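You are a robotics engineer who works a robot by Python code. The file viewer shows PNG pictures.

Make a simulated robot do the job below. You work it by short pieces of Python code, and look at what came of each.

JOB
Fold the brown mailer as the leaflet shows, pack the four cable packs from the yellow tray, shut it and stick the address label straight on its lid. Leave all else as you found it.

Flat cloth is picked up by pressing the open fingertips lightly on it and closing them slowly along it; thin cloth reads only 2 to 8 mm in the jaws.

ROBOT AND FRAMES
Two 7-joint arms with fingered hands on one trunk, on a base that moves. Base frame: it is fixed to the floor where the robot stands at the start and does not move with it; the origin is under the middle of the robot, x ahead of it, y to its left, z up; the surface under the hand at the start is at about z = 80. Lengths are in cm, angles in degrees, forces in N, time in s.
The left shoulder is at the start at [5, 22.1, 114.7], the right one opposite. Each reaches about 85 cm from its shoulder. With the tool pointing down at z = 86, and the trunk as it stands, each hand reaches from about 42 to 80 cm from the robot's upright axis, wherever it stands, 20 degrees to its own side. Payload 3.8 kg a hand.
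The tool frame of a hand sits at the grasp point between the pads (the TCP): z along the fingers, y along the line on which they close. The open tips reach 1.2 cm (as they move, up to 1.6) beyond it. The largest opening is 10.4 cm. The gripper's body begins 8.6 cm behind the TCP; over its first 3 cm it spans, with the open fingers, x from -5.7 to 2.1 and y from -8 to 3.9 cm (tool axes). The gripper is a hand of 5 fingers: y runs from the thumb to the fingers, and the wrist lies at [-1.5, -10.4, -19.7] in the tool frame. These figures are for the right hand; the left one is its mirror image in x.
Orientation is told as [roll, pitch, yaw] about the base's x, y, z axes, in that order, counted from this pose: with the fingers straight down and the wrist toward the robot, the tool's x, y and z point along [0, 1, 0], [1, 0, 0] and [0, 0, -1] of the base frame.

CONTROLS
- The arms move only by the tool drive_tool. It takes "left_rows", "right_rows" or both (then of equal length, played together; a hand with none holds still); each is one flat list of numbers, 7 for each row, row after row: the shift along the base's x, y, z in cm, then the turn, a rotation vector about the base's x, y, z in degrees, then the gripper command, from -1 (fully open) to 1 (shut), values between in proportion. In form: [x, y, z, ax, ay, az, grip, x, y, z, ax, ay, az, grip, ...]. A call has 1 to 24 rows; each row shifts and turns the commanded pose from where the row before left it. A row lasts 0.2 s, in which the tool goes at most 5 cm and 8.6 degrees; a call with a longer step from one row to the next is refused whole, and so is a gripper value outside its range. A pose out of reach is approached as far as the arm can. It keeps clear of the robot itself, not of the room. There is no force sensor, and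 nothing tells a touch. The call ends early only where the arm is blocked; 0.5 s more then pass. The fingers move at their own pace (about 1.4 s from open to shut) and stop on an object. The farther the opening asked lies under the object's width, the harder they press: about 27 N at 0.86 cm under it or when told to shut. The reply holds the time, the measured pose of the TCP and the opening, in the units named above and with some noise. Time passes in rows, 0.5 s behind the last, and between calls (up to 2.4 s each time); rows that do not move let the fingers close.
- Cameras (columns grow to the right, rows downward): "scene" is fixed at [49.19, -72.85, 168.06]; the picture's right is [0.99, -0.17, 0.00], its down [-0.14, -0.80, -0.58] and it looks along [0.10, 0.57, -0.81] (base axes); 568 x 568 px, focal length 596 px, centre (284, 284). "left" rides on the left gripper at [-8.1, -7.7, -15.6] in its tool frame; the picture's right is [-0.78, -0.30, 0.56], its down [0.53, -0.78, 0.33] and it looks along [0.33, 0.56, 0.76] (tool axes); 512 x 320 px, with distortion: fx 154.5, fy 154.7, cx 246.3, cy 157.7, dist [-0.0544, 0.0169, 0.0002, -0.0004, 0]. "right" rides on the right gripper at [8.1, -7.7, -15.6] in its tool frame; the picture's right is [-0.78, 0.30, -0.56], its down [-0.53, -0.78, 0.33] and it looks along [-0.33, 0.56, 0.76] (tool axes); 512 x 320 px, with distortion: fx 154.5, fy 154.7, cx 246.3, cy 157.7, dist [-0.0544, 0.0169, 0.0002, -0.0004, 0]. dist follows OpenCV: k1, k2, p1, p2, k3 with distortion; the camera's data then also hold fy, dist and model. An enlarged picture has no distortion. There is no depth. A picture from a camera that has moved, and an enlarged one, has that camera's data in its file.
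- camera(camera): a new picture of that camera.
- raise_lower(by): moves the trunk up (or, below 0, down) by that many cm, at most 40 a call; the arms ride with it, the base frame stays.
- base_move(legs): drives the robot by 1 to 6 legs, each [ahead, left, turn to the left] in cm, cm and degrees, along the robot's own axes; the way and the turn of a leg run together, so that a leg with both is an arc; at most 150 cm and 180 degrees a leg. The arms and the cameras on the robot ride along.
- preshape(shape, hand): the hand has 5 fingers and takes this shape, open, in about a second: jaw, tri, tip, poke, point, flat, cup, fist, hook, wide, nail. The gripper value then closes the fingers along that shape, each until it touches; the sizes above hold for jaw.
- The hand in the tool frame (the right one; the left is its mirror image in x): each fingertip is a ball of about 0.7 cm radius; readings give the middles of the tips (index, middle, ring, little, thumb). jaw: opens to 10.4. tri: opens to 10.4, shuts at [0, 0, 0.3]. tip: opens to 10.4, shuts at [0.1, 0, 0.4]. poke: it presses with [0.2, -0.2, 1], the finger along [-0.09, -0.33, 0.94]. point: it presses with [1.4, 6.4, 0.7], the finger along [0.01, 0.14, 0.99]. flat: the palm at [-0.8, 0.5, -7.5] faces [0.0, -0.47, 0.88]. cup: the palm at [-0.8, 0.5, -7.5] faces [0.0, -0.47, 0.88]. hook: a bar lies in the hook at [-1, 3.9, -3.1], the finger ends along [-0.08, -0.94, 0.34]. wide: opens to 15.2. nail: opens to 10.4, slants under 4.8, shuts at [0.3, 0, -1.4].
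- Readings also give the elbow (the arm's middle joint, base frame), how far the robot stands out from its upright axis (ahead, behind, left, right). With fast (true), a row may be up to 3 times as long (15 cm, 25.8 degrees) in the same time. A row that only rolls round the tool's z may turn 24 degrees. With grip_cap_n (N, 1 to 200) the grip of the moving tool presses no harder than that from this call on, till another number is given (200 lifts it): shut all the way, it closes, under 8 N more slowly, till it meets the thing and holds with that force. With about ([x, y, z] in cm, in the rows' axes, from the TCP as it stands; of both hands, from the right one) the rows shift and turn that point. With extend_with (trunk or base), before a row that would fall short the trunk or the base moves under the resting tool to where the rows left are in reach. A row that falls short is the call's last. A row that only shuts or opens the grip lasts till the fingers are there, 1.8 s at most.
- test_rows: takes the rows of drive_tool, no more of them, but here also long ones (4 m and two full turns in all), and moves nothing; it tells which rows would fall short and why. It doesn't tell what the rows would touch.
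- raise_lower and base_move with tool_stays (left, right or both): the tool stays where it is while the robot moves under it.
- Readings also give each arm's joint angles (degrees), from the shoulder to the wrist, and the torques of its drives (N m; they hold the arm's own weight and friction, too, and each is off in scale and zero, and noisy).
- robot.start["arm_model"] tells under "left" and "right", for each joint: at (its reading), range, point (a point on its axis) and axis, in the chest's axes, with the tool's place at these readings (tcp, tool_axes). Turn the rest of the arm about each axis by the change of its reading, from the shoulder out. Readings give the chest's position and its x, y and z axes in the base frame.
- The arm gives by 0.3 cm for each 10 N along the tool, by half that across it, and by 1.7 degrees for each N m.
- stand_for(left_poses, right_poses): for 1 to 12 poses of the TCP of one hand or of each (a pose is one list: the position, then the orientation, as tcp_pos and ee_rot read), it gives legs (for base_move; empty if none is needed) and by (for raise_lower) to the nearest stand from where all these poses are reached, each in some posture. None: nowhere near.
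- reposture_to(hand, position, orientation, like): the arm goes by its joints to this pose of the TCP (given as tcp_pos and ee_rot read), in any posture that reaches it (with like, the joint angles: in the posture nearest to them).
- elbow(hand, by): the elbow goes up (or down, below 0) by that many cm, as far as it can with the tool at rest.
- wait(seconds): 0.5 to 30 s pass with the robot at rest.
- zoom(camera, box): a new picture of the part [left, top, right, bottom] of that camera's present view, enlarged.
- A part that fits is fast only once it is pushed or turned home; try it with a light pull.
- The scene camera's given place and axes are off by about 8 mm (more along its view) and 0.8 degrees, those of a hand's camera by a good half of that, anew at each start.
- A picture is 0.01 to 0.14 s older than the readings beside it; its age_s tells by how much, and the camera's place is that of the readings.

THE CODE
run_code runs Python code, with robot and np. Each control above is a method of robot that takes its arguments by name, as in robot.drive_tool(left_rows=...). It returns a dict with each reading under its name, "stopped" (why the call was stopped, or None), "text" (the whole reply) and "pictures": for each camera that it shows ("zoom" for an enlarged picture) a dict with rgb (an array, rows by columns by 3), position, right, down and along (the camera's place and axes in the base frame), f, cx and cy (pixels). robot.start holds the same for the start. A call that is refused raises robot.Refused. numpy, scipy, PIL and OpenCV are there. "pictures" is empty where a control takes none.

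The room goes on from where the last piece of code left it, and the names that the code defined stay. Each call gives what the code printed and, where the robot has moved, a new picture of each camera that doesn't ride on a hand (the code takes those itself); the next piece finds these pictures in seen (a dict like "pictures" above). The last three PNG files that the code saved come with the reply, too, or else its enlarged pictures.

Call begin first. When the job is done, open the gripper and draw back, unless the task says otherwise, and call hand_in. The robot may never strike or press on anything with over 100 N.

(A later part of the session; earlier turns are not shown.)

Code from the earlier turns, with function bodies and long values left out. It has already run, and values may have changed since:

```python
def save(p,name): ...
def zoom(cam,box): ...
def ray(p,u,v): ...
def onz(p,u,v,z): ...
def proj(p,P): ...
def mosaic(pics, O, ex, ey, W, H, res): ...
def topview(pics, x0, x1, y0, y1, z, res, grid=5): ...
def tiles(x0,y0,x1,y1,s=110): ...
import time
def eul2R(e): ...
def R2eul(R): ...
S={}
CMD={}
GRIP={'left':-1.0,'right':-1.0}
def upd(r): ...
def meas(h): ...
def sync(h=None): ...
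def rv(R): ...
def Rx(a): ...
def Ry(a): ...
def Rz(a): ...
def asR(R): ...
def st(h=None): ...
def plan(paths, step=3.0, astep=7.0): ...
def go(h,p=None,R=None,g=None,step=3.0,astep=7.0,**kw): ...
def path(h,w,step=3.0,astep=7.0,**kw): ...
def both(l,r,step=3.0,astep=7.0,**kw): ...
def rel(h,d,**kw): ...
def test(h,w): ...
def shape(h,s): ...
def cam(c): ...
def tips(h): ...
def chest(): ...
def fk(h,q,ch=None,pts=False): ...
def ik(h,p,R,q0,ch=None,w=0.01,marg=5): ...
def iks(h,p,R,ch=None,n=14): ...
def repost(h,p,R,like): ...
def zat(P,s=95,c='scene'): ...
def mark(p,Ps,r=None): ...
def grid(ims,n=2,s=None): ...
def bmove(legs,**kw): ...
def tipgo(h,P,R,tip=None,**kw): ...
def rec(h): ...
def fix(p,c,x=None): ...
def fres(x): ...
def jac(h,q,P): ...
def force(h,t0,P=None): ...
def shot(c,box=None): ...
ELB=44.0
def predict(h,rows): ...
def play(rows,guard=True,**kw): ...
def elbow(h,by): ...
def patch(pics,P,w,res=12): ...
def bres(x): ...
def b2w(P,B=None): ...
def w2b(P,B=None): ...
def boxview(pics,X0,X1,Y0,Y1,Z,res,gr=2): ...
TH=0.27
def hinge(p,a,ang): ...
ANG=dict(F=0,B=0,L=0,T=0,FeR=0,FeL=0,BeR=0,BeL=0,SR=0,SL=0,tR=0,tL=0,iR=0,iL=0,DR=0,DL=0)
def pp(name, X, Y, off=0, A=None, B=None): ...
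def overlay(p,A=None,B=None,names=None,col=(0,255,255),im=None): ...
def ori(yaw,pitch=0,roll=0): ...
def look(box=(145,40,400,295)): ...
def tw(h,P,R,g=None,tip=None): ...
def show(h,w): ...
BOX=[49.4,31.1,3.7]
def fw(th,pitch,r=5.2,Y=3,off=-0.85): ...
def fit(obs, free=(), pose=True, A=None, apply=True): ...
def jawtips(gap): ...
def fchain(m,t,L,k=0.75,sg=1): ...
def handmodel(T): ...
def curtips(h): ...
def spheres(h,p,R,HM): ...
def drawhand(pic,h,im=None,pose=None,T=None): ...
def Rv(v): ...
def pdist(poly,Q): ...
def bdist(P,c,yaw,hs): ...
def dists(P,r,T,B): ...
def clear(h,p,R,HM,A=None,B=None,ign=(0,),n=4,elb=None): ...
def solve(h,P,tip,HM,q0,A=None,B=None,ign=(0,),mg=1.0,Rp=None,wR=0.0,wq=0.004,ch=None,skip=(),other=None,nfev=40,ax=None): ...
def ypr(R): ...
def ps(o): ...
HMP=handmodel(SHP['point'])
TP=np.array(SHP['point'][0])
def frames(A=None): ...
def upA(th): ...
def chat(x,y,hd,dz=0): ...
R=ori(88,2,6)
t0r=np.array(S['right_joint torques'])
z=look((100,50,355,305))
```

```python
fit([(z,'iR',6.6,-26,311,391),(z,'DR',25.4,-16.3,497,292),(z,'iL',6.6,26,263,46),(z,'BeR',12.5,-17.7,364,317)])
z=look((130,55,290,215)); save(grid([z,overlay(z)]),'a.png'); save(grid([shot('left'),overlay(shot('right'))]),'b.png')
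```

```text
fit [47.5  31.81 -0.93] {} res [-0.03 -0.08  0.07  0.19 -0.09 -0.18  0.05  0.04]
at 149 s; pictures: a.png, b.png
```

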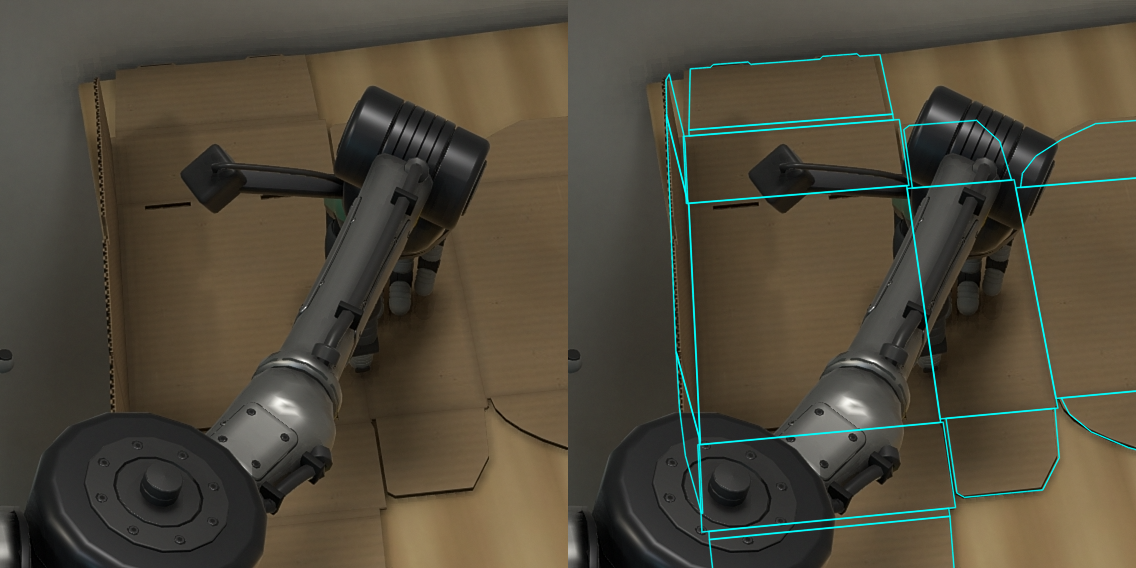

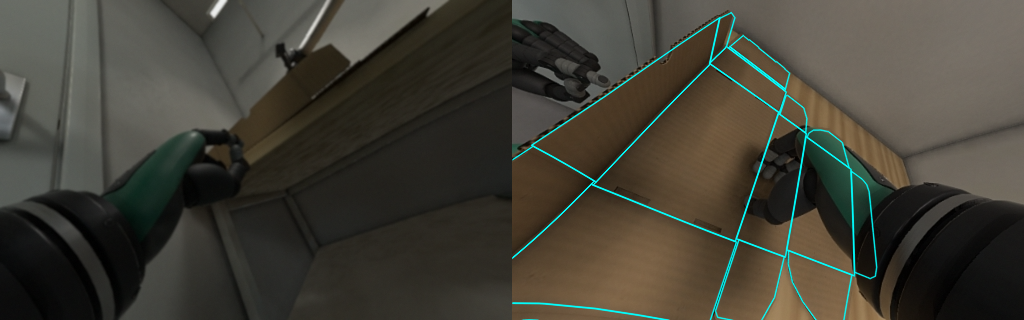

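```python
rel('right',[0,0,3],step=1); R=ori(88,0,2)
go('right',b2w([10.2,-3.5,3.5]),R,g=-1); go('right',g=-1); go('right',b2w([10.2,-3.5,2.0]),step=1); t0r=np.array(S['right_joint torques'])
go('right',b2w([10.2,-3.5,0.6]),step=0.3); st('right'); print(w2b(tips('right')).round(2),force('right',t0r,meas('right')[0]).round(1))
rel('right',[-4.1,-1.0,0],step=0.4); st('right')
BOX[0]-=4.0; BOX[1]-=1.0
print(w2b(tips('right')).round(2))
z=look((100,50,355,305)); save(overlay(z),'a.png')
```

```text
right p [57.74 28.53 81.17] e [ 1.2 -1.  88.2] err [0.1  0.38 0.57] [ 1.  -0.8  0.2] gap 10.18 jaw q [76, 12, -76, 56, 89, -52, -34] elb [42.0, -10.0, 105.0]
[[ 9.78  2.42  0.88]
 [11.5   2.65  0.97]
 [13.21  2.86  1.09]
 [14.63  2.13  2.83]
 [10.16 -9.03  0.79]] [0.5 0.6 8.9]
right p [53.88 27.57 81.25] e [ 1.  -1.4 87.8] err [0.34 0.42 0.65] [ 1.4 -1.1 -0.2] gap 9.28 jaw q [76, 19, -80, 71, 84, -49, -23] elb [42.0, -14.0, 104.0]
[[ 9.92  2.67  1.13]
 [11.79  2.9   1.14]
 [13.4   2.89  1.22]
 [14.8   2.13  3.05]
 [10.12 -8.74  1.03]]
at 156 s; pictures: scene, a.png
```

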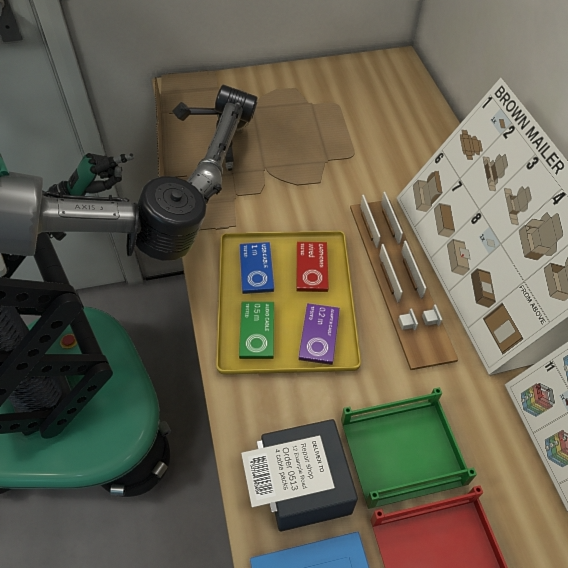

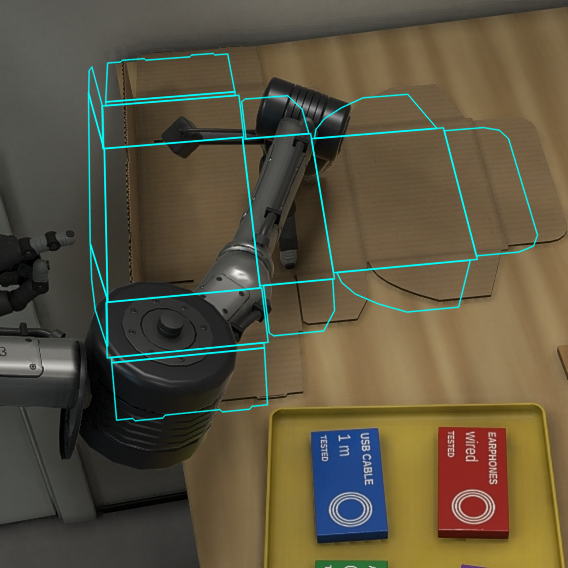

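```python
print(force('right',t0r,meas('right')[0]).round(1))
fit([(z,'iR',6.6,-26,302,393),(z,'DR',25.4,-16.3,491,295),(z,'iL',6.6,26,259,45),(z,'BeR',12.5,-17.7,357,319)])
rel('right',[0,0,4],step=1)
z=look((145,55,240,150)); save(grid([z,overlay(z)]),'a.png')
print(b2w([[-5,26.3,0],[5,26.3,0],[-7.15,0,0]]))
```

```text
[4.9 4.9 8.2]
fit [46.92 31.79 -1.34] {} res [ 0.02 -0.13 -0.01  0.12 -0.03  0.01  0.01  0.01]
[[42.530557   58.19642949 80.        ]
 [52.52783797 57.96324879 80.        ]
 [39.76787637 31.95371439 80.        ]]
at 160 s; pictures: scene, a.png
```

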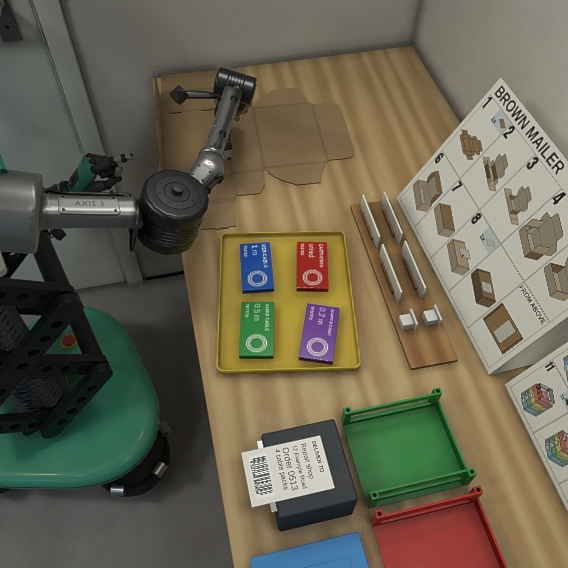

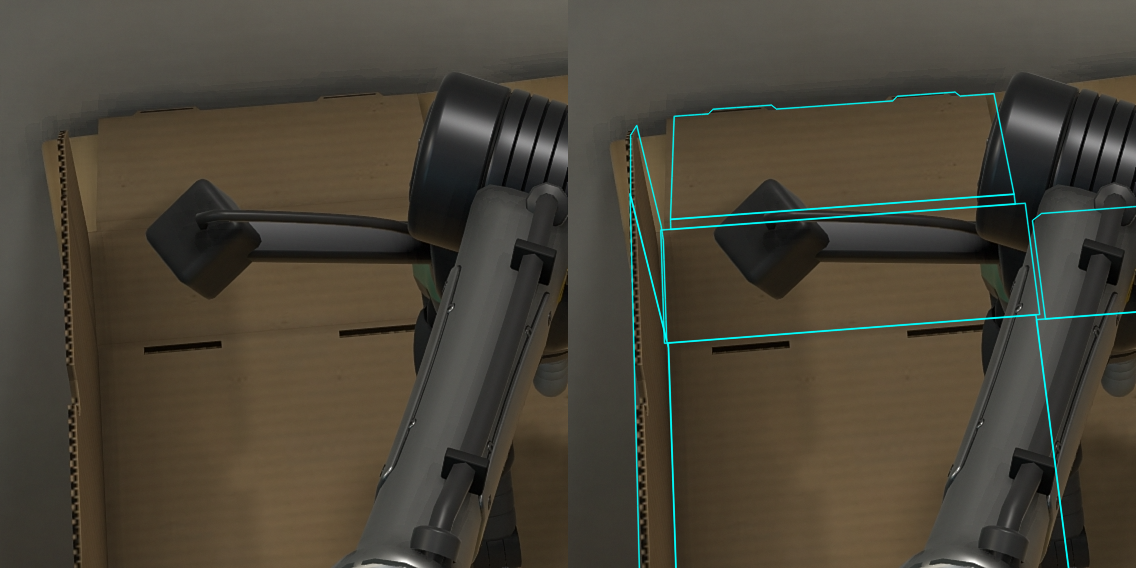

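```python
BOX[0]-=0.15
go('right',[56,14,90],ori(70,0)); 
path('left',[tw('left',[32.5,31,88],ori(10,-65)),tw('left',[38,31,93],ori(3,-35))]); st('left')
shape('left','jaw'); go('left',g=0.1)
R=ori(BOX[2],-12); G=pp('F',-7.15-4.3,2.5,0)
w=[(G+[-1.2,0,6],R),(G,R)]
show('left',w); print(test('left',w))
```

```text
left p [31.28 32.19 86.53] e [  0.5 -46.1   5.4] err [-1.49  0.06 -2.86] [  1.2 -11.    2.7] gap 0.0 point q [-45, 18, 2, 144, 20, -7, -8] elb [-23.0, 27.0, 96.0]
1 0.97 elb [-2. 41. 89.] wr [ 25.  37. 108.] [ 10.  30.  -5. 136.  34. -81.   8.]
3 0.0 elb [-5. 39. 89.] wr [ 25.  36. 102.] [  2.  29.  -8. 132.  26. -69.   6.]
left hand would fall short: row 1 (row 1: joint 4 at its end (1 is at the shoulder); short by 5.8 cm and 23.0 degrees; another posture of the arm reaches the last pose; with extend_with the robot looks for a place from which the rows are in reach)
left fingertips at the last pose, as now bent (base frame): [[41.1, 34.0, 82.4], [41.0, 35.7, 82.5], [40.9, 37.3, 82.9], [40.5, 38.9, 84.1], [35.3, 34.6, 80.1]]
at 169 s; pictures: scene
```

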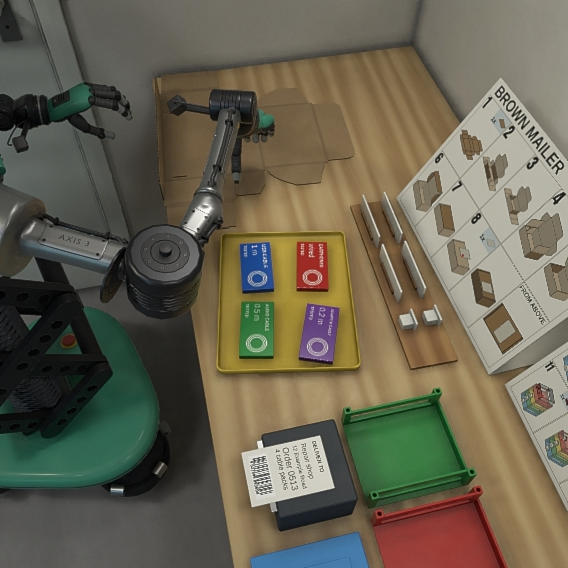

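```python
sync('left')
def play(rows,guard=True,**kw):
    hs=list(rows); n=len(rows[hs[0]]); B=24
    if 'left' in hs and guard and n>1:
        pr=predict('left',rows['left']); my=max(o[2][1] for o in pr); e0=S['left_elbow'][1]
        if my>ELB and my>e0+0.3: raise RuntimeError('elbow guard %.1f'%my)
        if max(o[3][1] for o in pr)>49: raise RuntimeError('wrist guard')
        if my>ELB-4: B=3
        elif my>ELB-8: B=8
    for i in range(0,n,B):
        a={h+'_rows':[float(x) for r in rows[h][i:i+B] for x in r] for h in hs}
        r=upd(robot.drive_tool(**a,**kw)); S['text']=r['text']
        for h in hs:
            for w in rows[h][i:i+B]:
                CMD[h]=(CMD[h][0]+np.array(w[:3]),Rv(w[3:6])@CMD[h][1]); GRIP[h]=w[6]
        odd=[l for l in r['text'].split('\n') if 'short' in l or 'reach' in l]
        if r['stopped'] or odd:
            print('STOPPED',r['stopped'],odd)
            for h in hs: st(h); sync(h)
            raise RuntimeError('stopped')
        for h in hs:
            if np.linalg.norm(meas(h)[0]-CMD[h][0])>2: print(r['text']); st(h); raise RuntimeError('lag')
        if 'left' in hs and guard and S['left_elbow'][1]>ELB+1.5: raise RuntimeError('elbow out %s'%S['left_elbow'])
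    return r
bmove([[-5,0,0]],tool_stays='both'); st()
w=[([35,33,90],ori(0,-35)),(G+[-1.4,0,5],ori(BOX[2],-18)),(G,R)]
show('left',w); print(test('left',w))
```

```text
base [-2.28, 1.28, 20.2] out [67.0, 34.6, 37.0, 45.8]
left p [31.35 32.12 86.42] e [  0.5 -46.1   5.2] err [ 0.1  -0.05 -0.1 ] [-0.   0.1 -0. ] gap 4.66 jaw q [-32, 17, 0, 138, 20, -14, -7] elb [-23.0, 27.0, 92.0]
right p [56.09 14.3  89.94] e [-0.3  0.3 70.4] err [ 0.09  0.3  -0.06] [-0.4 -0.2  0.4] gap 9.66 jaw q [82, 39, -75, 87, 80, -57, -5] elb [38.0, -25.0, 109.0]
1 0.13 elb [-11.  35.  88.] wr [ 18.  36. 103.] [ -2.  26.  -1. 136.  28. -57.   2.]
3 0.0 elb [-5. 37. 88.] wr [ 25.  36. 102.] [ 11.  25.  -9. 122.  27. -69.   2.]
every row is in reach
left fingertips at the last pose, as now bent (base frame): [[42.6, 33.8, 84.7], [42.7, 35.5, 84.7], [42.6, 37.1, 85.1], [42.6, 38.7, 86.3], [36.6, 34.5, 83.5]]
at 173 s; pictures: scene
```

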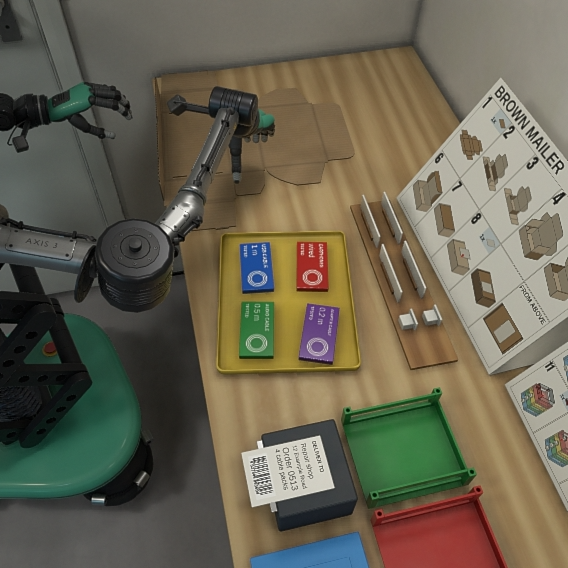

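```python
path('left',w,step=2); st('left')
go('left',g=1,grip_cap_n=10); upd(robot.wait(seconds=0.5)); st('left')
def carry(h,Bnew,step=0.7,**kw):
    p,R=CMD[h]; pb=w2b(p); D=Rz(Bnew[2]-BOX[2]); go(h,b2w(pb,Bnew),D@R,step=step,astep=2,**kw); BOX[:]=list(Bnew)
carry('left',[43.4,30.3,1.5]); st('left')
go('left',g=0.1); 
z=look((100,50,355,305)); save(overlay(z),'a.png')
```

```text
left p [39.5  34.63 84.51] e [  0.1 -11.9  -1.3] err [0.05 0.17 0.08] [0.1 0.1 0.1] gap 4.64 jaw q [12, 26, -10, 122, 28, -69, 3] elb [-5.0, 37.0, 89.0]
left p [39.52 34.65 84.49] e [  0.1 -11.9  -1.3] err [0.07 0.19 0.06] [0.1 0.1 0.1] gap 0.0 jaw q [12, 26, -10, 122, 28, -69, 3] elb [-5.0, 37.0, 89.0]
left p [36.21 32.66 84.37] e [  0.1 -12.3   1.6] err [ 0.25  0.05 -0.06] [ 0.1 -0.3  0.1] gap 0.04 jaw q [4, 26, -10, 130, 22, -70, 8] elb [-8.0, 36.0, 88.0]
at 184 s; pictures: scene, a.png
```

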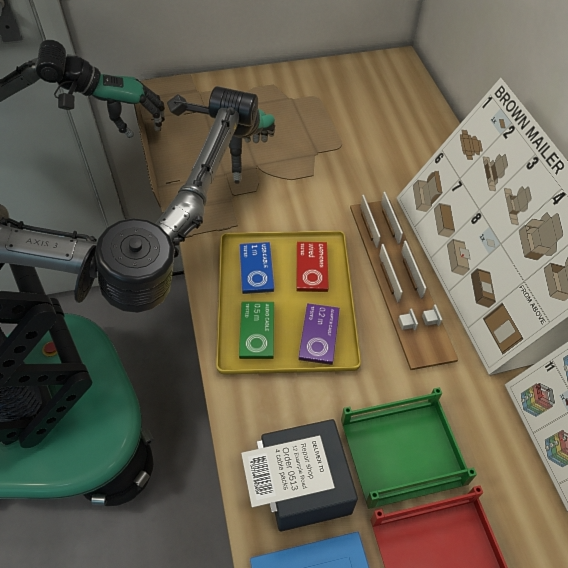

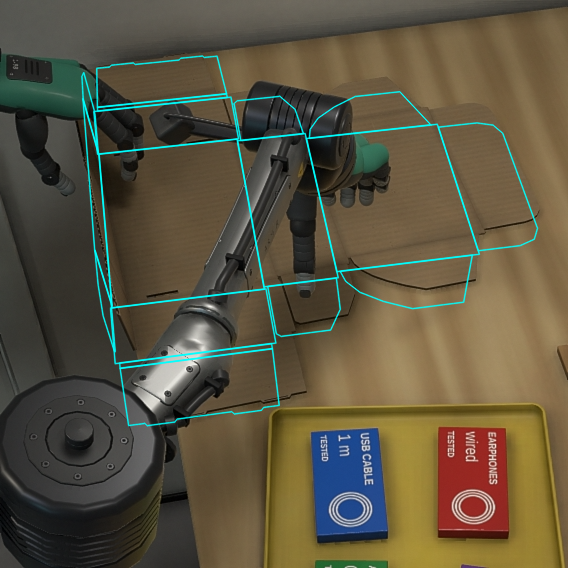

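```python
fit([(z,'iR',6.6,-26,306,392),(z,'DR',25.4,-16.3,476,279),(z,'base',-3.8,-10.64,162,293),(z,'BeR',12.5,-17.7,349,315)])
go('right',[56,0,100],ori(50,0))
z=look((120,55,320,255)); save(grid([z,overlay(z)]),'a.png'); save(grid([overlay(shot('left')),overlay(shot('right'))]),'b.png')
print(b2w([[-5,26.3,0],[5,26.3,0],[-7.15,0,0],[-7.15,-11,0],[-7.15,11,0]]))
```

```text
fit [43.98 30.81  6.04] {} res [ 0.03 -0.09  0.    0.09  0.03  0.06 -0.06 -0.05]
[[36.24350989 56.43905156 80.        ]
 [46.18807    57.49058581 80.        ]
 [36.87096455 30.05877861 80.        ]
 [38.02765223 19.1197625  80.        ]
 [35.71427687 40.99779473 80.        ]]
at 188 s; pictures: scene, a.png, b.png
```

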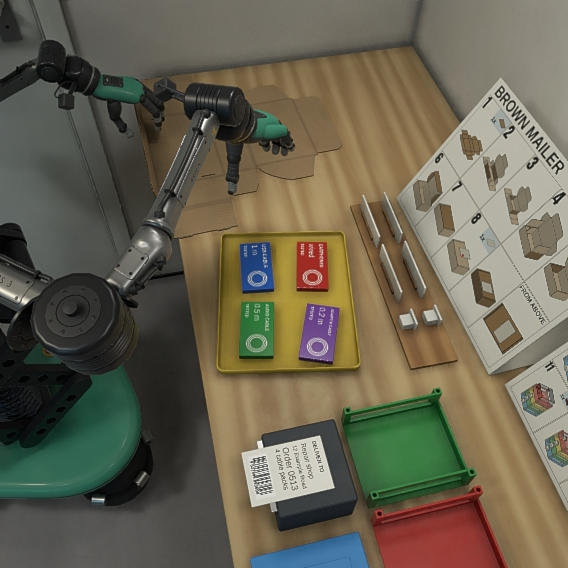

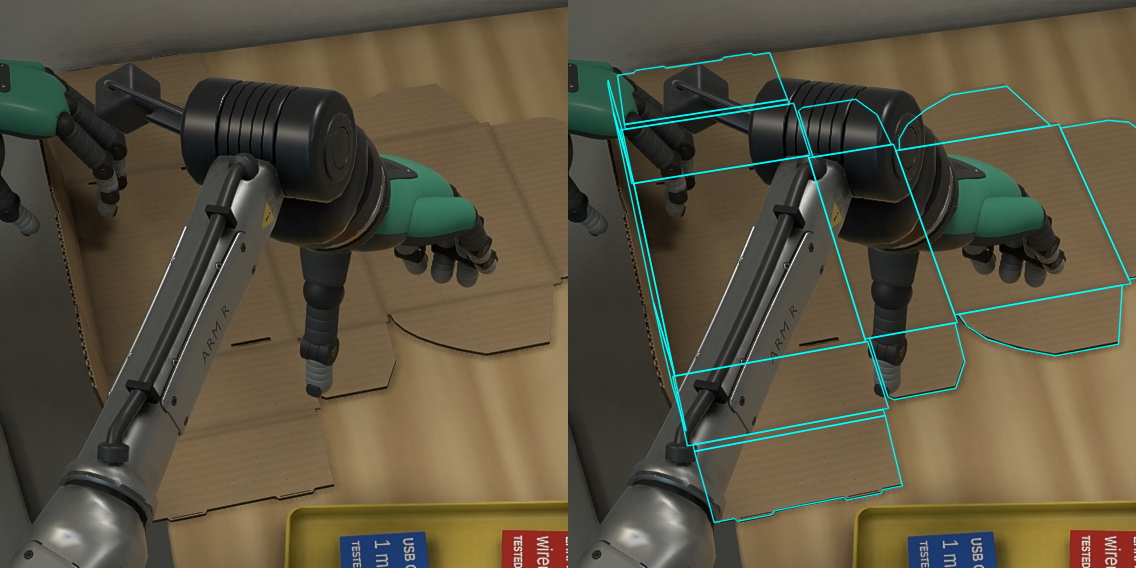

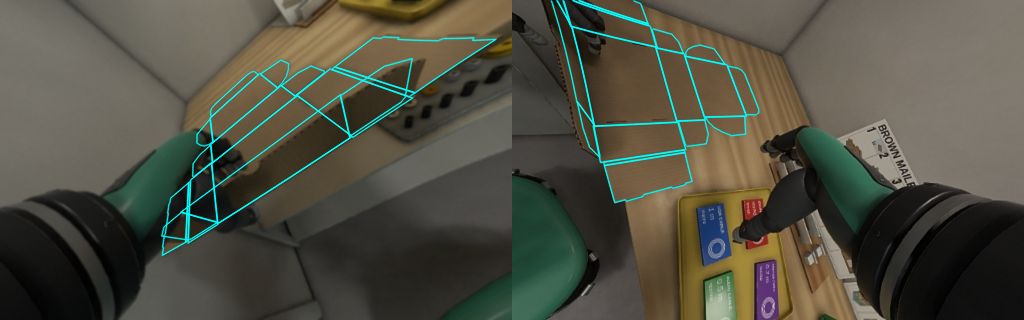

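```python
ANG['F']=85
path('left',[(CMD['left'][0]+[-1,0,5.5],ori(3,-22)),([31,32,90.5],ori(6,-40)),([26,31,86],ori(8,-55))],step=2); st('left')
shape('left','point')
path('left',[tw('left',[31.5,30,83],ori(8,-70)),tw('left',[32,30,78],ori(8,-78))],step=2); st('left')
R=ori(92,1,5)
path('right',[(b2w([10.2,-8,9]),R,0.0),(b2w([10.2,-3,4]),R),(b2w([10.2,-3,2.0]),R)]); t0r=np.array(S['right_joint torques'])
go('right',b2w([10.2,-3,0.65]),step=0.3); st('right'); print(w2b(tips('right')).round(2),force('right',t0r,meas('right')[0]).round(1))
for th in (50,60,70,75): print(th,clear('right',*meas('right'),handmodel(curtips('right')),upA(th),None,(0,1,2,3,4)))
def bw(th,pitch,r=13.1,Y=0): return tw('left',pp('base',7.15-r,Y,-0.85,upA(th)),ori(8,pitch))
path('left',[tw('left',b2w([-6.1,0,-1.8]),ori(8,-78))],step=1)
path('left',[bw(t,-78+t*0.3) for t in (0,5,10,15,20,25,30)],step=0.8); st('left'); print(S['left_fingertips'][0])
z=look((100,40,355,295)); save(overlay(z,upA(30)),'a.png')
```

```text
STOPPED None ['left hand out of reach, approached as far as the arm can: row 5 (row 5: joint 4 at its end (1 is at the shoulder); short by 1.2 cm and 5.0 degrees)']
left p [33.77 32.35 90.07] e [ -0.1 -28.9   4.4] err [7.77 1.35 4.07] [-2.9 25.9 -3.6] gap 4.63 jaw q [-12, 25, -2, 144, 17, -54, 9] elb [-15.0, 33.0, 89.0]
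Traceback (most recent call last):
  File "code43", line 3, in <module>
    path('left',[(CMD['left'][0]+[-1,0,5.5],ori(3,-22)),([31,32,90.5],ori(6,-40)),([26,31,86],ori(8,-55))],step=2); st('left')
    ~~~~^^^^^^^^^^^^^^^^^^^^^^^^^^^^^^^^^^^^^^^^^^^^^^^^^^^^^^^^^^^^^^^^^^^^^^^^^^^^^^^^^^^^^^^^^^^^^^^^^^^^^^^^^^
  File "code6", line 52, in path
    def path(h,w,step=3.0,astep=7.0,**kw): return play(plan({h:w},step,astep),**kw)
                                                  ~~~~^^^^^^^^^^^^^^^^^^^^^^^^^^^^^
  File "code40", line 21, in play
    raise RuntimeError('stopped')
RuntimeError: stopped
at 192 s; pictures: scene
```

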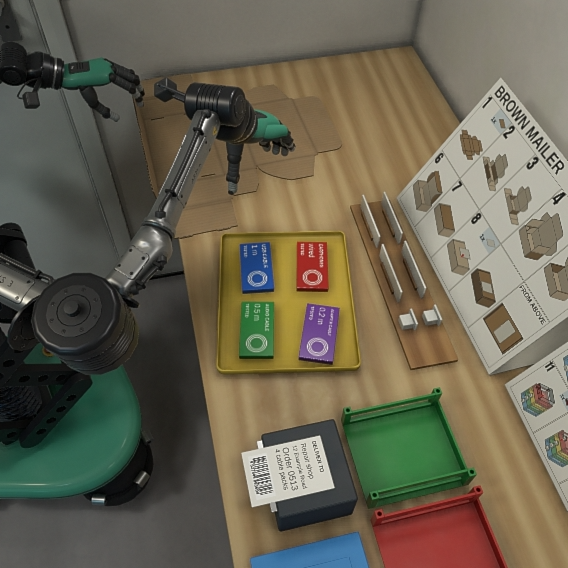

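```python
w=[([34,32,90],ori(6,-62)),([29,31,87],ori(8,-68)),([28,31,79],ori(8,-72))]; print(test('left',w))
path('left',w,step=2); st('left')
shape('left','point')
path('left',[tw('left',[32,30,78],ori(8,-78))],step=2); st('left')
R=ori(92,1,5)
path('right',[(b2w([10.2,-8,9]),R,0.0),(b2w([10.2,-3,4]),R),(b2w([10.2,-3,2.0]),R)]); t0r=np.array(S['right_joint torques'])
go('right',b2w([10.2,-3,0.65]),step=0.3); st('right'); print(w2b(tips('right')).round(2),force('right',t0r,meas('right')[0]).round(1))
for th in (50,60,70,75): print(th,clear('right',*meas('right'),handmodel(curtips('right')),upA(th),None,(0,1,2,3,4)))
def bw(th,pitch,r=13.1,Y=0): return tw('left',pp('base',7.15-r,Y,-0.85,upA(th)),ori(8,pitch))
path('left',[tw('left',b2w([-6.1,0,-1.8]),ori(8,-78))],step=1)
path('left',[bw(t,-78+t*0.3) for t in (0,5,10,15,20,25,30)],step=0.8); st('left'); print(S['left_fingertips'][0])
z=look((100,40,355,295)); save(overlay(z,upA(30)),'a.png')
```

```text
every row is in reach
left fingertips at the last pose, as now bent (base frame): [[29.2, 30.7, 81.8], [29.0, 32.3, 81.8], [28.4, 33.9, 82.0], [27.1, 35.2, 82.6], [27.2, 31.0, 76.0]]
left p [27.65 31.09 78.94] e [  0.6 -72.1   7.5] err [-0.35  0.09 -0.06] [ 0.2 -0.1  0.1] gap 4.63 jaw q [-32, 14, -6, 108, 6, 43, 1] elb [-23.0, 25.0, 91.0]
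left p [30.52 31.35 71.79] e [  1.4 -78.3   6.8] err [ 0.01  0.15 -0.05] [ 0.3 -0.3  0.2] gap 0.01 point q [-16, 13, -14, 80, 9, 62, -2] elb [-15.0, 26.0, 87.0]
right p [54.51 29.49 81.52] e [ 4.4  0.1 92.5] err [0.07 0.59 0.87] [ 0.9 -0.6  0.5] gap 5.18 jaw q [81, -8, -73, 19, 100, -61, -57] elb [34.0, -2.0, 108.0]
[[ 9.86  0.85  1.2 ]
 [11.57  0.56  1.22]
 [13.35  0.71  1.23]
 [14.93  0.87  2.44]
 [10.09 -5.79  1.33]] [-0.6  0.6 11.2]
50 [(0.2, 'F', 7.0), (0.4, 'FeR', 7.0), (1.5, 'B', 1.1), (1.7, 'table', 1.1)]
60 [(1.2, 'F', 7.0), (1.3, 'FeR', 7.0), (1.5, 'B', 1.1), (1.7, 'table', 1.1)]
70 [(-0.2, 'F', 6.0), (-0.0, 'FeR', 6.0), (1.5, 'B', 1.1), (1.7, 'table', 1.1)]
75 [(-1.6, 'F', 6.0), (-1.3, 'FeR', 6.0), (1.5, 'B', 1.1), (1.7, 'table', 1.1)]
left p [36.79 31.35 80.08] e [  1.3 -69.2   7.1] err [-0.17 -0.05  0.01] [ 0.5 -0.1  0.3] gap 0.01 point q [-17, 15, -12, 104, 15, 30, -7] elb [-16.0, 27.0, 88.0]
[-1.34, 6.25, 0.04]
at 210 s; pictures: scene, a.png
```

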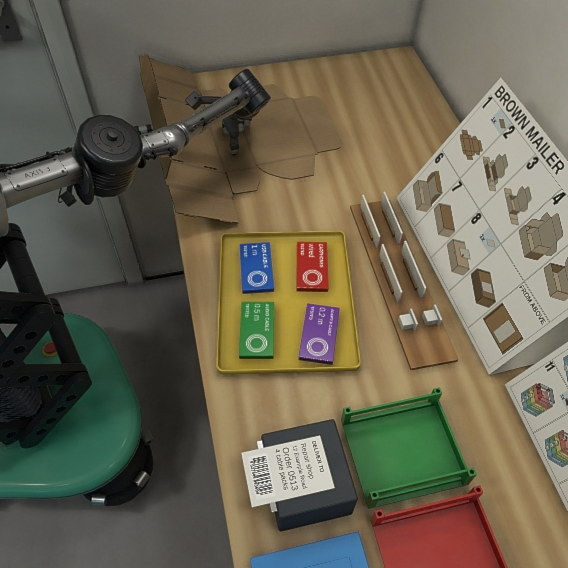

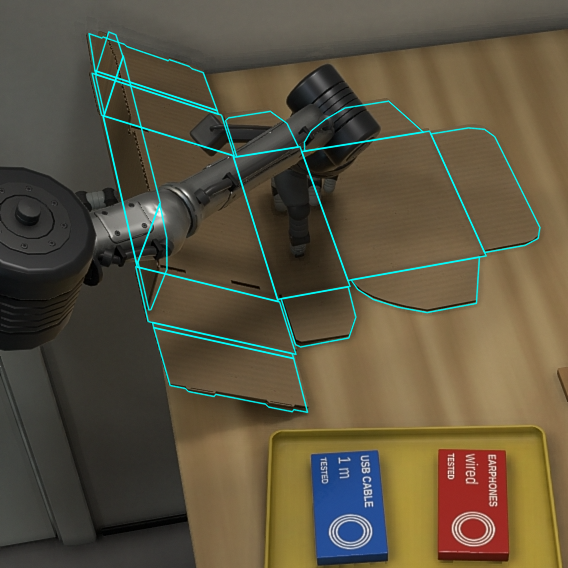

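```python
path('left',[bw(t,-78+t*0.3) for t in (35,40,45,50)],step=0.8); z1=look((100,10,355,265))
path('left',[bw(t,-78+t*0.3) for t in (55,60,64,68)],step=0.8); st(); z2=look((100,10,355,265))
path('left',[bw(t,-78+t*0.3) for t in (60,50,40,30,25)],step=1.2); z3=look((100,10,355,265))
save(grid([overlay(z1,upA(50)),overlay(z2,upA(68)),overlay(z3,upA(40))],3,0.85),'a.png')
```

```text
left p [41.78 31.99 86.75] e [  1.  -58.3   6.9] err [-0.11  0.11  0.11] [ 0.6 -0.6 -0.3] gap 9.6 point q [-11, 9, -8, 119, 15, -3, -10] elb [-13.0, 26.0, 86.0]
right p [54.74 29.48 81.61] e [ 4.2 -0.2 92.6] err [0.3  0.58 0.96] [ 1.2 -0.8  0.6] gap 5.17 jaw q [82, -7, -73, 19, 100, -60, -57] elb [34.0, -2.0, 107.0]
at 217 s; pictures: scene, a.png
```

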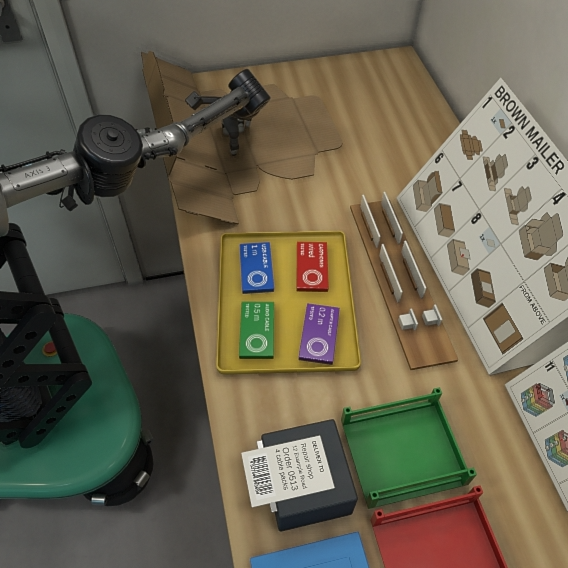

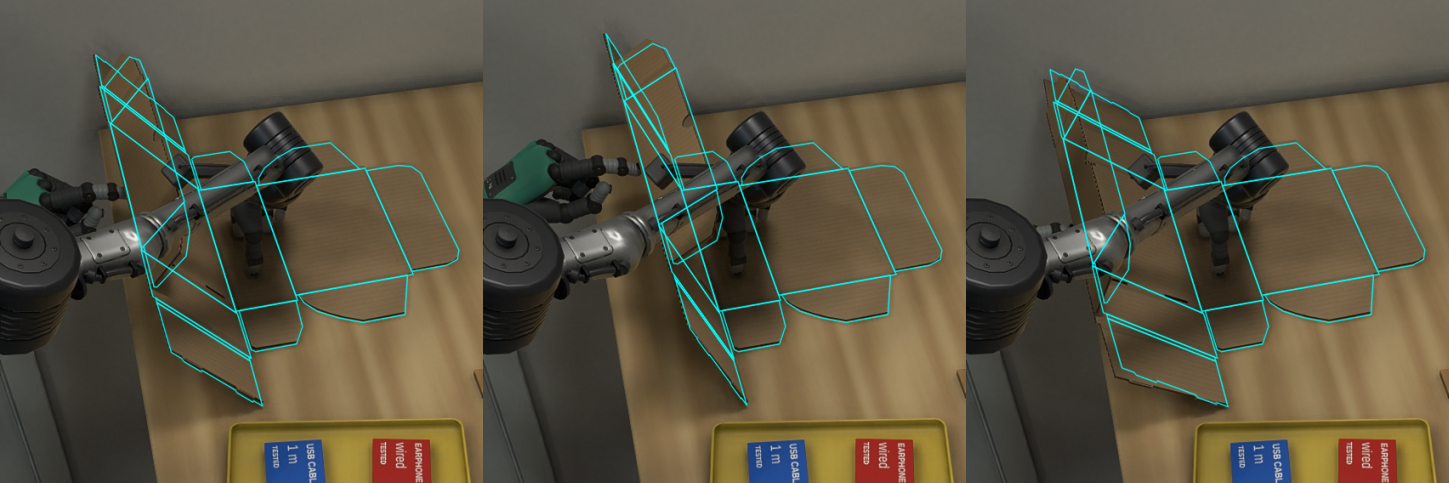

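```python
path('left',[tw('left',[32,30.5,86],ori(8,-68))],step=2)
path('right',[(b2w([11,-3,4]),None),(b2w([13,-14,8]),ori(85,0,5)),(b2w([12,-24,12]),ori(70,0,0))],step=2); st('right')
shape('right','point')
bmove([[4,0,0]],tool_stays='both'); st()
z=look((120,10,375,265)); save(overlay(z,upA(35)),'a.png')
def tiltA(tl,B=35): return {'B':B,'tilt':([7.15,0,TH/2],[0,1,0],tl)}
q=np.array(S['right_joint angles'])
for tl in (35,17,0):
    o=solve('right',pp('SR',0,-16.5,0.85,tiltA(tl)),TP,HMP,q,tiltA(tl),mg=1.0,Rp=ori(75,0,0),wR=0.02); ps(o); q=o['q']
```

```text
right p [58.47  8.67 92.  ] e [-0.2  0.  70.5] err [ 0.03  0.46 -0.  ] [-0.1 -0.2  0.5] gap 5.2 jaw q [85, 47, -76, 88, 89, -57, -13] elb [37.0, -28.0, 111.0]
base [1.6, 2.48, 20.5] out [61.8, 35.0, 38.0, 51.0]
left p [29.5  31.73 79.89] e [  0.9 -68.4   7.2] err [ 0.03  0.17 -0.27] [ 0.4 -0.4  0. ] gap 9.6 point q [-38, 19, -8, 115, 14, 40, -7] elb [-21.0, 28.0, 93.0]
right p [58.49  8.51 91.81] e [-0.2  0.  70.4] err [ 0.05  0.3  -0.19] [-0.1 -0.2  0.4] gap 9.6 point q [85, 54, -78, 99, 87, -55, -8] elb [40.0, -30.0, 111.0]
c0.01 e0.00 ypr [77, 1, 1] q [77, 61, -84, 118, 76, -48, 1] elb [37, -33, 109] [(1.0, 'iR', 4.1), (1.5, 'SR', 0.1), (1.5, 'tR', 4.0)]
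c0.00 e0.00 ypr [76, 0, 1] q [74, 62, -85, 120, 70, -45, 5] elb [37, -34, 108] [(1.8, 'SR', 0.1), (1.8, 'iR', 4.1), (2.2, 'tR', 4.0)]
c0.00 e0.00 ypr [75, 0, 0] q [72, 61, -86, 120, 66, -43, 7] elb [36, -34, 108] [(1.9, 'SR', 0.1), (2.1, 'table', 0.1), (2.4, 'tR', 0.1)]
at 225 s; pictures: scene, a.png
```

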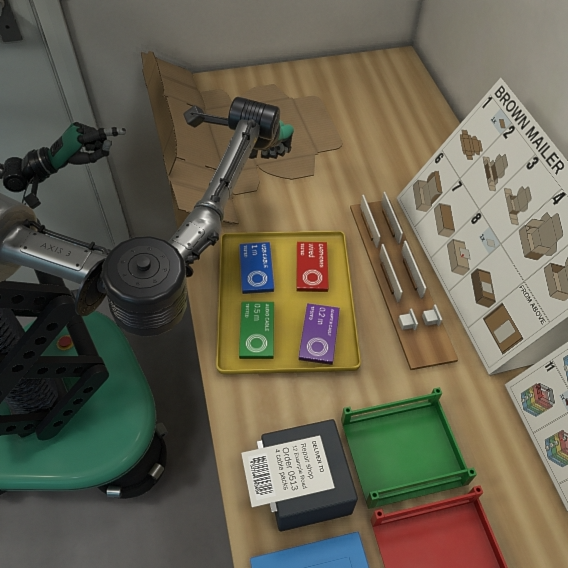

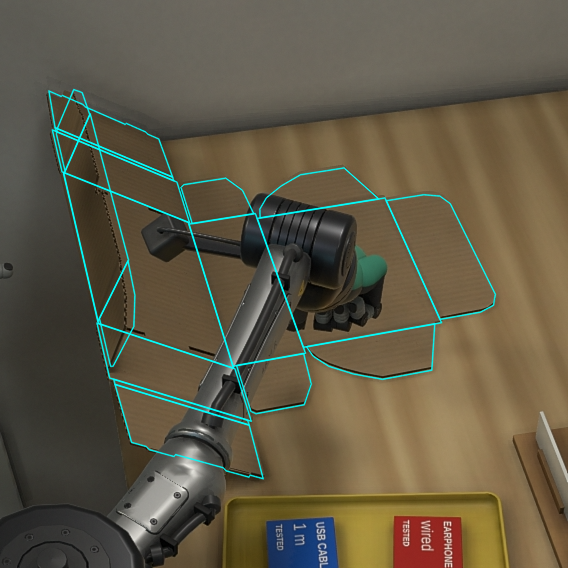

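```python
def chk(h,w,HM,As,ign=(0,),B=None):
    for i,x in enumerate(w):
        print(i,clear(h,x[0],x[1],HM,As[i] if isinstance(As,list) else As,B,ign,3))
R=ori(80,2,0)
w=[tw('right',pp('SR',0,-14,4,tiltA(35)),R)]+[tw('right',pp('SR',0,-14,0.8,tiltA(t)),R) for t in (35,28,21,14,7,0)]
chk('right',w[:2]+w[-1:],HMP,[tiltA(35),tiltA(35),tiltA(0)])
path('right',w[:1],step=2); path('right',w[1:],step=0.8); st('right')
ANG['B']=33
z=look((120,10,375,265)); save(overlay(z),'a.png')
```

```text
0 [(3.2, 'FeR', 0.2), (4.4, 'SR', 4.1), (4.4, 'iR', 4.1)]
1 [(1.2, 'FeR', 5.0), (1.2, 'SR', 4.1), (1.2, 'iR', 4.1)]
2 [(1.9, 'SR', 0.1), (2.1, 'table', 0.1), (2.7, 'iR', 4.1)]
right p [45.82 10.94 81.16] e [-0.2  2.  80.3] err [0.08 0.5  0.01] [-0.  -0.2  0.3] gap 9.6 point q [74, 54, -87, 115, 69, -47, 2] elb [38.0, -31.0, 107.0]
at 230 s; pictures: scene, a.png
```

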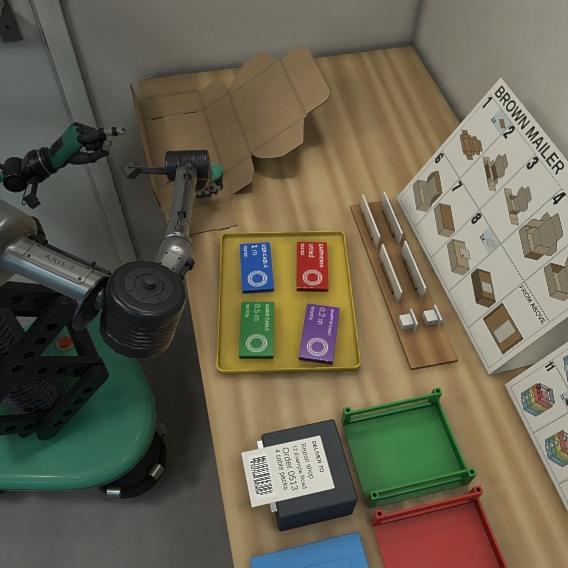

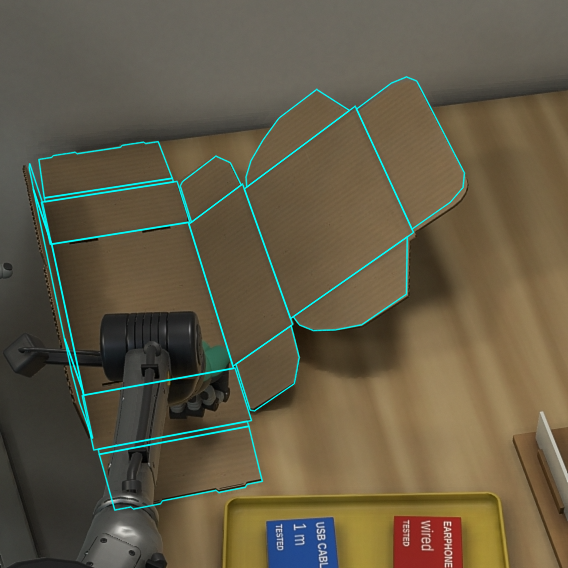

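```python
ANG['F']=83
go('left',[28,31,88],ori(8,-70)); shape('left','jaw'); 
R=ori(-5,-3); H=b2w([0.2,1,0])
w=[([33,31,93],ori(6,-66),-0.4),([43,31,93],ori(3,-45)),(H+[0,0,11],R),(H+[0,0,2.2],R)]
print(test('left',w)); HM=handmodel(jawtips(7.2)); chk('left',w,HM,None)
path('left',w,step=2.5); t0l=np.array(S['left_joint torques'])
go('left',H+[0,0,0.6],step=0.3); st('left'); print(w2b(tips('left')).round(2),force('left',t0l,meas('left')[0]).round(1))
rel('right',[0,-3,6],step=2); go('right',[52,2,92],ori(85,0,0))
def other(h):
    HM=handmodel(curtips(h)); p,R,J=fk(h,S[h+'_joint angles'],pts=True); p,R=meas(h)
    return np.vstack([np.c_[spheres(h,p,R,HM),HM[:,3]],np.c_[np.linspace(J[5],J[3],7),[4.5]*6+[7]]])
q=np.array([100,10,-125,70,0,10,60.]); SOL=[]
for th in (33,45,60,75,90,105):
    A={'B':th,'L':-2}; o=solve('right',pp('B',13.0,-9.2,-0.85,A),TP,HMP,q,A,mg=0.8,wq=0.003); print(th,end=' ');ps(o); q=o['q']; SOL.append(o)
for th in (90,100,110): print(th,clear('left',*meas('left'),handmodel(curtips('left')),{'B':th},None,(0,1,2,3,4)))
z=look((120,10,375,265)); save(overlay(z),'a.png')
```

```text
every row is in reach
left fingertips at the last pose, as now bent (base frame): [[49.8, 30.7, 82.2], [49.7, 32.4, 81.9], [49.4, 34.1, 82.3], [49.5, 35.6, 84.1], [38.3, 32.2, 81.6]]
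0 [(3.9, 'F', 4.0), (9.4, 'base', 4.0), (9.9, 'table', 4.0)]
1 [(2.5, 'F', 4.1), (8.7, 'base', 4.0), (9.0, 'table', 4.0)]
2 [(4.3, 'F', 4.0), (9.5, 'B', 1.0), (9.5, 'base', 4.0)]
3 [(0.7, 'base', 4.0), (1.0, 'F', 4.1), (1.0, 'table', 4.0)]
left p [44.13 31.67 81.63] e [ 0.4 -2.5 -5.3] err [ 0.05 -0.16  1.03] [ 0.4  0.5 -0.3] gap 7.1 jaw q [17, 17, -15, 116, 22, -79, -2] elb [3.0, 35.0, 87.0]
[[ 4.36 -0.66  1.38]
 [ 4.7   1.1   1.47]
 [ 5.23  2.64  1.69]
 [ 5.48  4.2   3.16]
 [-4.03  1.83  1.13]] [-1.5  0.3 19.9]
33 c0.06 e0.02 ypr [127, 14, -30] q [113, 21, -133, 76, -38, 29, 82] elb [42, -15, 120] [(0.1, 'B', 0.1), (0.6, 'DR', 4.1), (0.7, 'L', 0.1)]
45 c0.05 e0.02 ypr [146, 38, -28] q [119, 11, -133, 76, -61, 39, 87] elb [41, -10, 123] [(0.2, 'B', 0.1), (0.7, 'L', 0.1), (1.0, 'DR', 4.1)]
60 c0.05 e0.02 ypr [176, 61, -9] q [123, 0, -133, 79, -81, 50, 92] elb [39, -5, 125] [(0.2, 'B', 0.1), (0.7, 'L', 0.1), (1.1, 'BeR', 0.1)]
75 c0.05 e0.02 ypr [-141, 73, 30] q [123, -9, -133, 84, -98, 61, 104] elb [36, -1, 125] [(0.2, 'B', 0.1), (0.7, 'L', 0.1), (1.1, 'BeR', 0.1)]
90 c0.05 e0.02 ypr [-81, 82, 91] q [118, -9, -129, 92, -120, 76, 120] elb [37, 0, 123] [(0.2, 'B', 0.1), (0.6, 'L', 0.1), (1.1, 'BeR', 0.1)]
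105 c0.05 e0.02 ypr [-1, 75, 172] q [109, -9, -129, 98, -141, 93, 135] elb [38, 0, 118] [(0.2, 'B', 0.1), (0.7, 'L', 0.1), (1.1, 'BeR', 0.1)]
90 [(0.3, 'B', 1.2), (0.7, 'L', 1.2), (0.9, 'F', 4.1), (2.0, 'base', 4.1)]
100 [(-0.8, 'B', 1.2), (-0.3, 'L', 1.2), (0.9, 'F', 4.1), (2.0, 'base', 4.1)]
110 [(-1.1, 'L', 3.2), (-1.0, 'B', 1.1), (0.9, 'F', 4.1), (2.0, 'base', 4.1)]
at 243 s; pictures: scene, a.png
```

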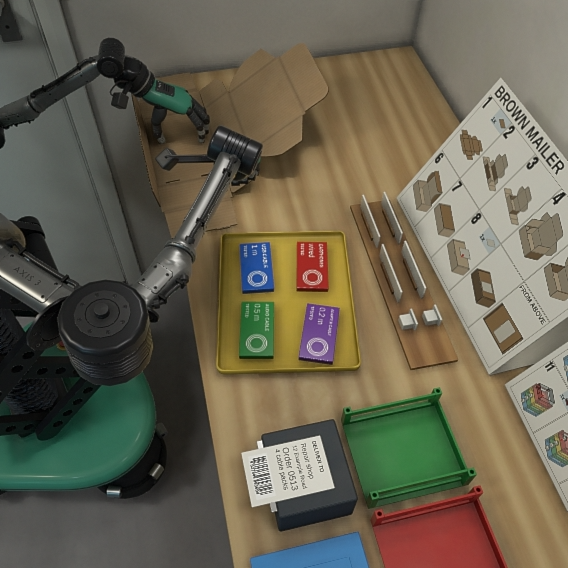

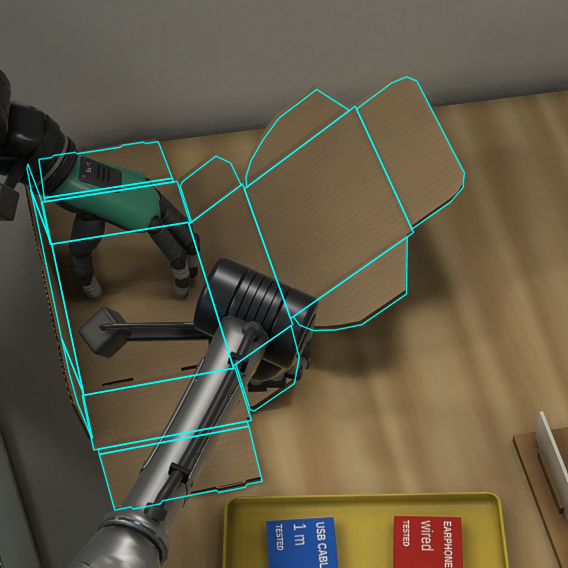

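```python
go('left',H+[0,0,0.85],step=0.3)
qr=np.array(S['right_joint angles']); t=time.time()
def multi(h,P,tip,HM,Rs,A,q0,n=3,**kw):
    os_=[]; tp=np.array(tip)*([-1,1,1] if h=='left' else 1)
    for R in Rs:
        q,e=ik(h,P-R@tp,R,q0,ch=kw.get('ch')); os_.append(solve(h,P,tip,HM,q,A,Rp=R,**{'wR':0.004,'wq':0.001,**kw}))
    os_.sort(key=lambda o:o['cost']); [ps(o) for o in os_[:n]]; return os_
Rs=[ori(y,p,r) for y in (75,100,125) for p,r in((-20,0),(-35,-50),(-35,40),(-60,0))]
for th in (33,60,90):
    A={'B':th}; print(th); multi('right',pp('L',16.3,-9.8,-0.85,A),TP,HMP,Rs,A,qr,4,mg=0.6,nfev=25)
print(time.time()-t)
```

```text
33
c0.03 e0.02 ypr [62, -16, -32] q [61, 39, -77, 107, 3, -56, 37] elb [38, -25, 100] [(0.2, 'DR', 0.1), (0.2, 'L', 0.1), (1.1, 'BeR', 4.0)]
c0.06 e0.03 ypr [95, -9, -33] q [71, 45, -79, 94, 61, -28, -30] elb [39, -27, 105] [(0.1, 'DR', 0.1), (0.1, 'L', 0.1), (1.1, 'BeR', 4.1)]
c0.52 e0.10 ypr [53, -26, 20] q [59, 46, -74, 90, 94, -14, -14] elb [37, -28, 101] [(-0.4, 'DR', 0.1), (0.0, 'BeR', 4.1), (0.0, 'L', 0.1)]
c1.14 e0.11 ypr [83, -40, -1] q [78, 39, -106, 69, 24, 32, 49] elb [41, -24, 106] [(-0.4, 'DR', 0.1), (0.1, 'BeR', 4.1), (0.1, 'L', 0.1)]
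60
c0.06 e0.03 ypr [40, -34, -23] q [47, 31, -74, 111, -27, -74, 63] elb [34, -22, 95] [(0.1, 'DR', 0.1), (0.1, 'L', 0.1), (1.3, 'F', 7.0)]
c0.08 e0.03 ypr [104, -14, -65] q [58, 52, -79, 108, 149, 20, -148] elb [36, -30, 102] [(0.1, 'DR', 0.1), (0.1, 'L', 0.1), (0.3, 'BeR', 4.1)]
c0.09 e0.03 ypr [74, -32, 46] q [64, 17, -54, 29, 137, -80, -68] elb [39, -14, 100] [(-0.0, 'DR', 4.0), (0.5, 'L', 0.1), (0.7, 'BeR', 4.1)]
c0.10 e0.03 ypr [74, -32, 46] q [63, 16, -48, 28, 131, -82, -67] elb [39, -13, 100] [(-0.0, 'DR', 4.0), (0.5, 'L', 0.1), (0.7, 'BeR', 4.1)]
90
c0.00 e0.00 ypr [123, -21, 3] q [76, 17, -63, 38, 120, -86, -90] elb [41, -13, 105] [(0.4, 'DR', 0.1), (0.4, 'L', 0.1), (3.1, 'B', 0.1)]
c0.00 e0.00 ypr [82, -31, 38] q [59, 29, -57, 56, 136, -71, -63] elb [38, -20, 99] [(0.4, 'DR', 4.0), (0.9, 'BeR', 4.1), (1.0, 'L', 0.1)]
c0.00 e0.00 ypr [94, -32, 36] q [67, 15, -51, 30, 126, -90, -72] elb [40, -12, 101] [(1.0, 'DR', 0.1), (1.1, 'L', 0.1), (1.6, 'BeR', 4.1)]
c0.00 e0.00 ypr [100, -19, 12] q [70, 35, -67, 69, 121, -65, -62] elb [40, -22, 104] [(0.4, 'DR', 0.1), (0.4, 'L', 0.1), (2.7, 'BeR', 4.1)]
24.921538591384888
at 244 s; pictures: scene
```

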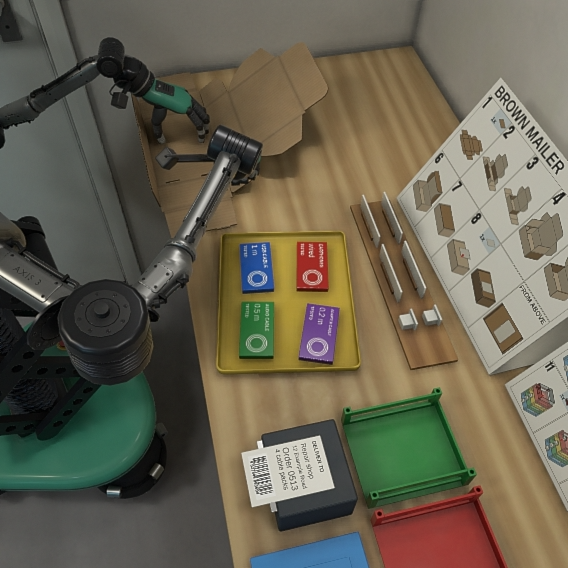

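```python
KEY=[(33,23.5,-13),(50,22.5,-12.5),(68,20,-11.5),(82,18,-10.3),(95,17,-9.5)]
A={'B':33}
Rs=[ori(y,p,r) for y in (70,95) for p,r in((-65,0),(-55,40),(-55,70),(-50,-50))]
os_=multi('right',pp('L',23.5,-13,-0.85,A),TP,HMP,Rs,A,qr,8,mg=0.6,nfev=25)
```

```text
c0.03 e0.01 ypr [49, -29, -23] q [76, 43, -93, 103, -4, -51, 69] elb [40, -26, 106] [(0.2, 'DR', 0.1), (2.2, 'L', 0.1), (4.1, 'BeR', 4.1)]
c0.04 e0.02 ypr [86, -18, -35] q [80, 49, -90, 92, 45, -16, -2] elb [40, -28, 108] [(0.1, 'DR', 0.1), (2.5, 'L', 0.1), (5.4, 'T', 0.1)]
c0.08 e0.01 ypr [123, 9, -22] q [87, 15, -67, 35, 96, -73, -99] elb [42, -11, 110] [(0.1, 'DR', 0.1), (2.2, 'L', 0.1), (4.2, 'T', 3.2)]
c0.17 e0.03 ypr [47, 13, 82] q [65, 20, -47, 30, 128, -76, -5] elb [40, -15, 101] [(-0.1, 'DR', 4.0), (3.2, 'table', 5.0), (3.5, 'tray', 5.0)]
c0.18 e0.03 ypr [46, 10, 83] q [62, 19, -38, 30, 123, -77, -7] elb [39, -15, 100] [(-0.2, 'DR', 4.0), (2.8, 'table', 5.0), (2.8, 'tray', 5.0)]
c0.31 e0.04 ypr [127, -22, -40] q [72, 20, -52, 30, 125, -68, -130] elb [41, -15, 104] [(-0.3, 'DR', 0.1), (3.2, 'L', 0.1), (5.6, 'T', 0.1)]
c0.33 e0.04 ypr [118, -29, -46] q [85, 37, -106, 56, 17, 42, 24] elb [42, -22, 108] [(-0.3, 'DR', 0.1), (2.3, 'tray', 7.0), (3.2, 'L', 0.1)]
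c0.33 e0.04 ypr [126, -23, -38] q [72, 20, -50, 30, 123, -69, -128] elb [41, -15, 104] [(-0.3, 'DR', 0.1), (3.2, 'L', 0.1), (5.6, 'T', 0.1)]
at 244 s; pictures: none, as the robot has not moved
```

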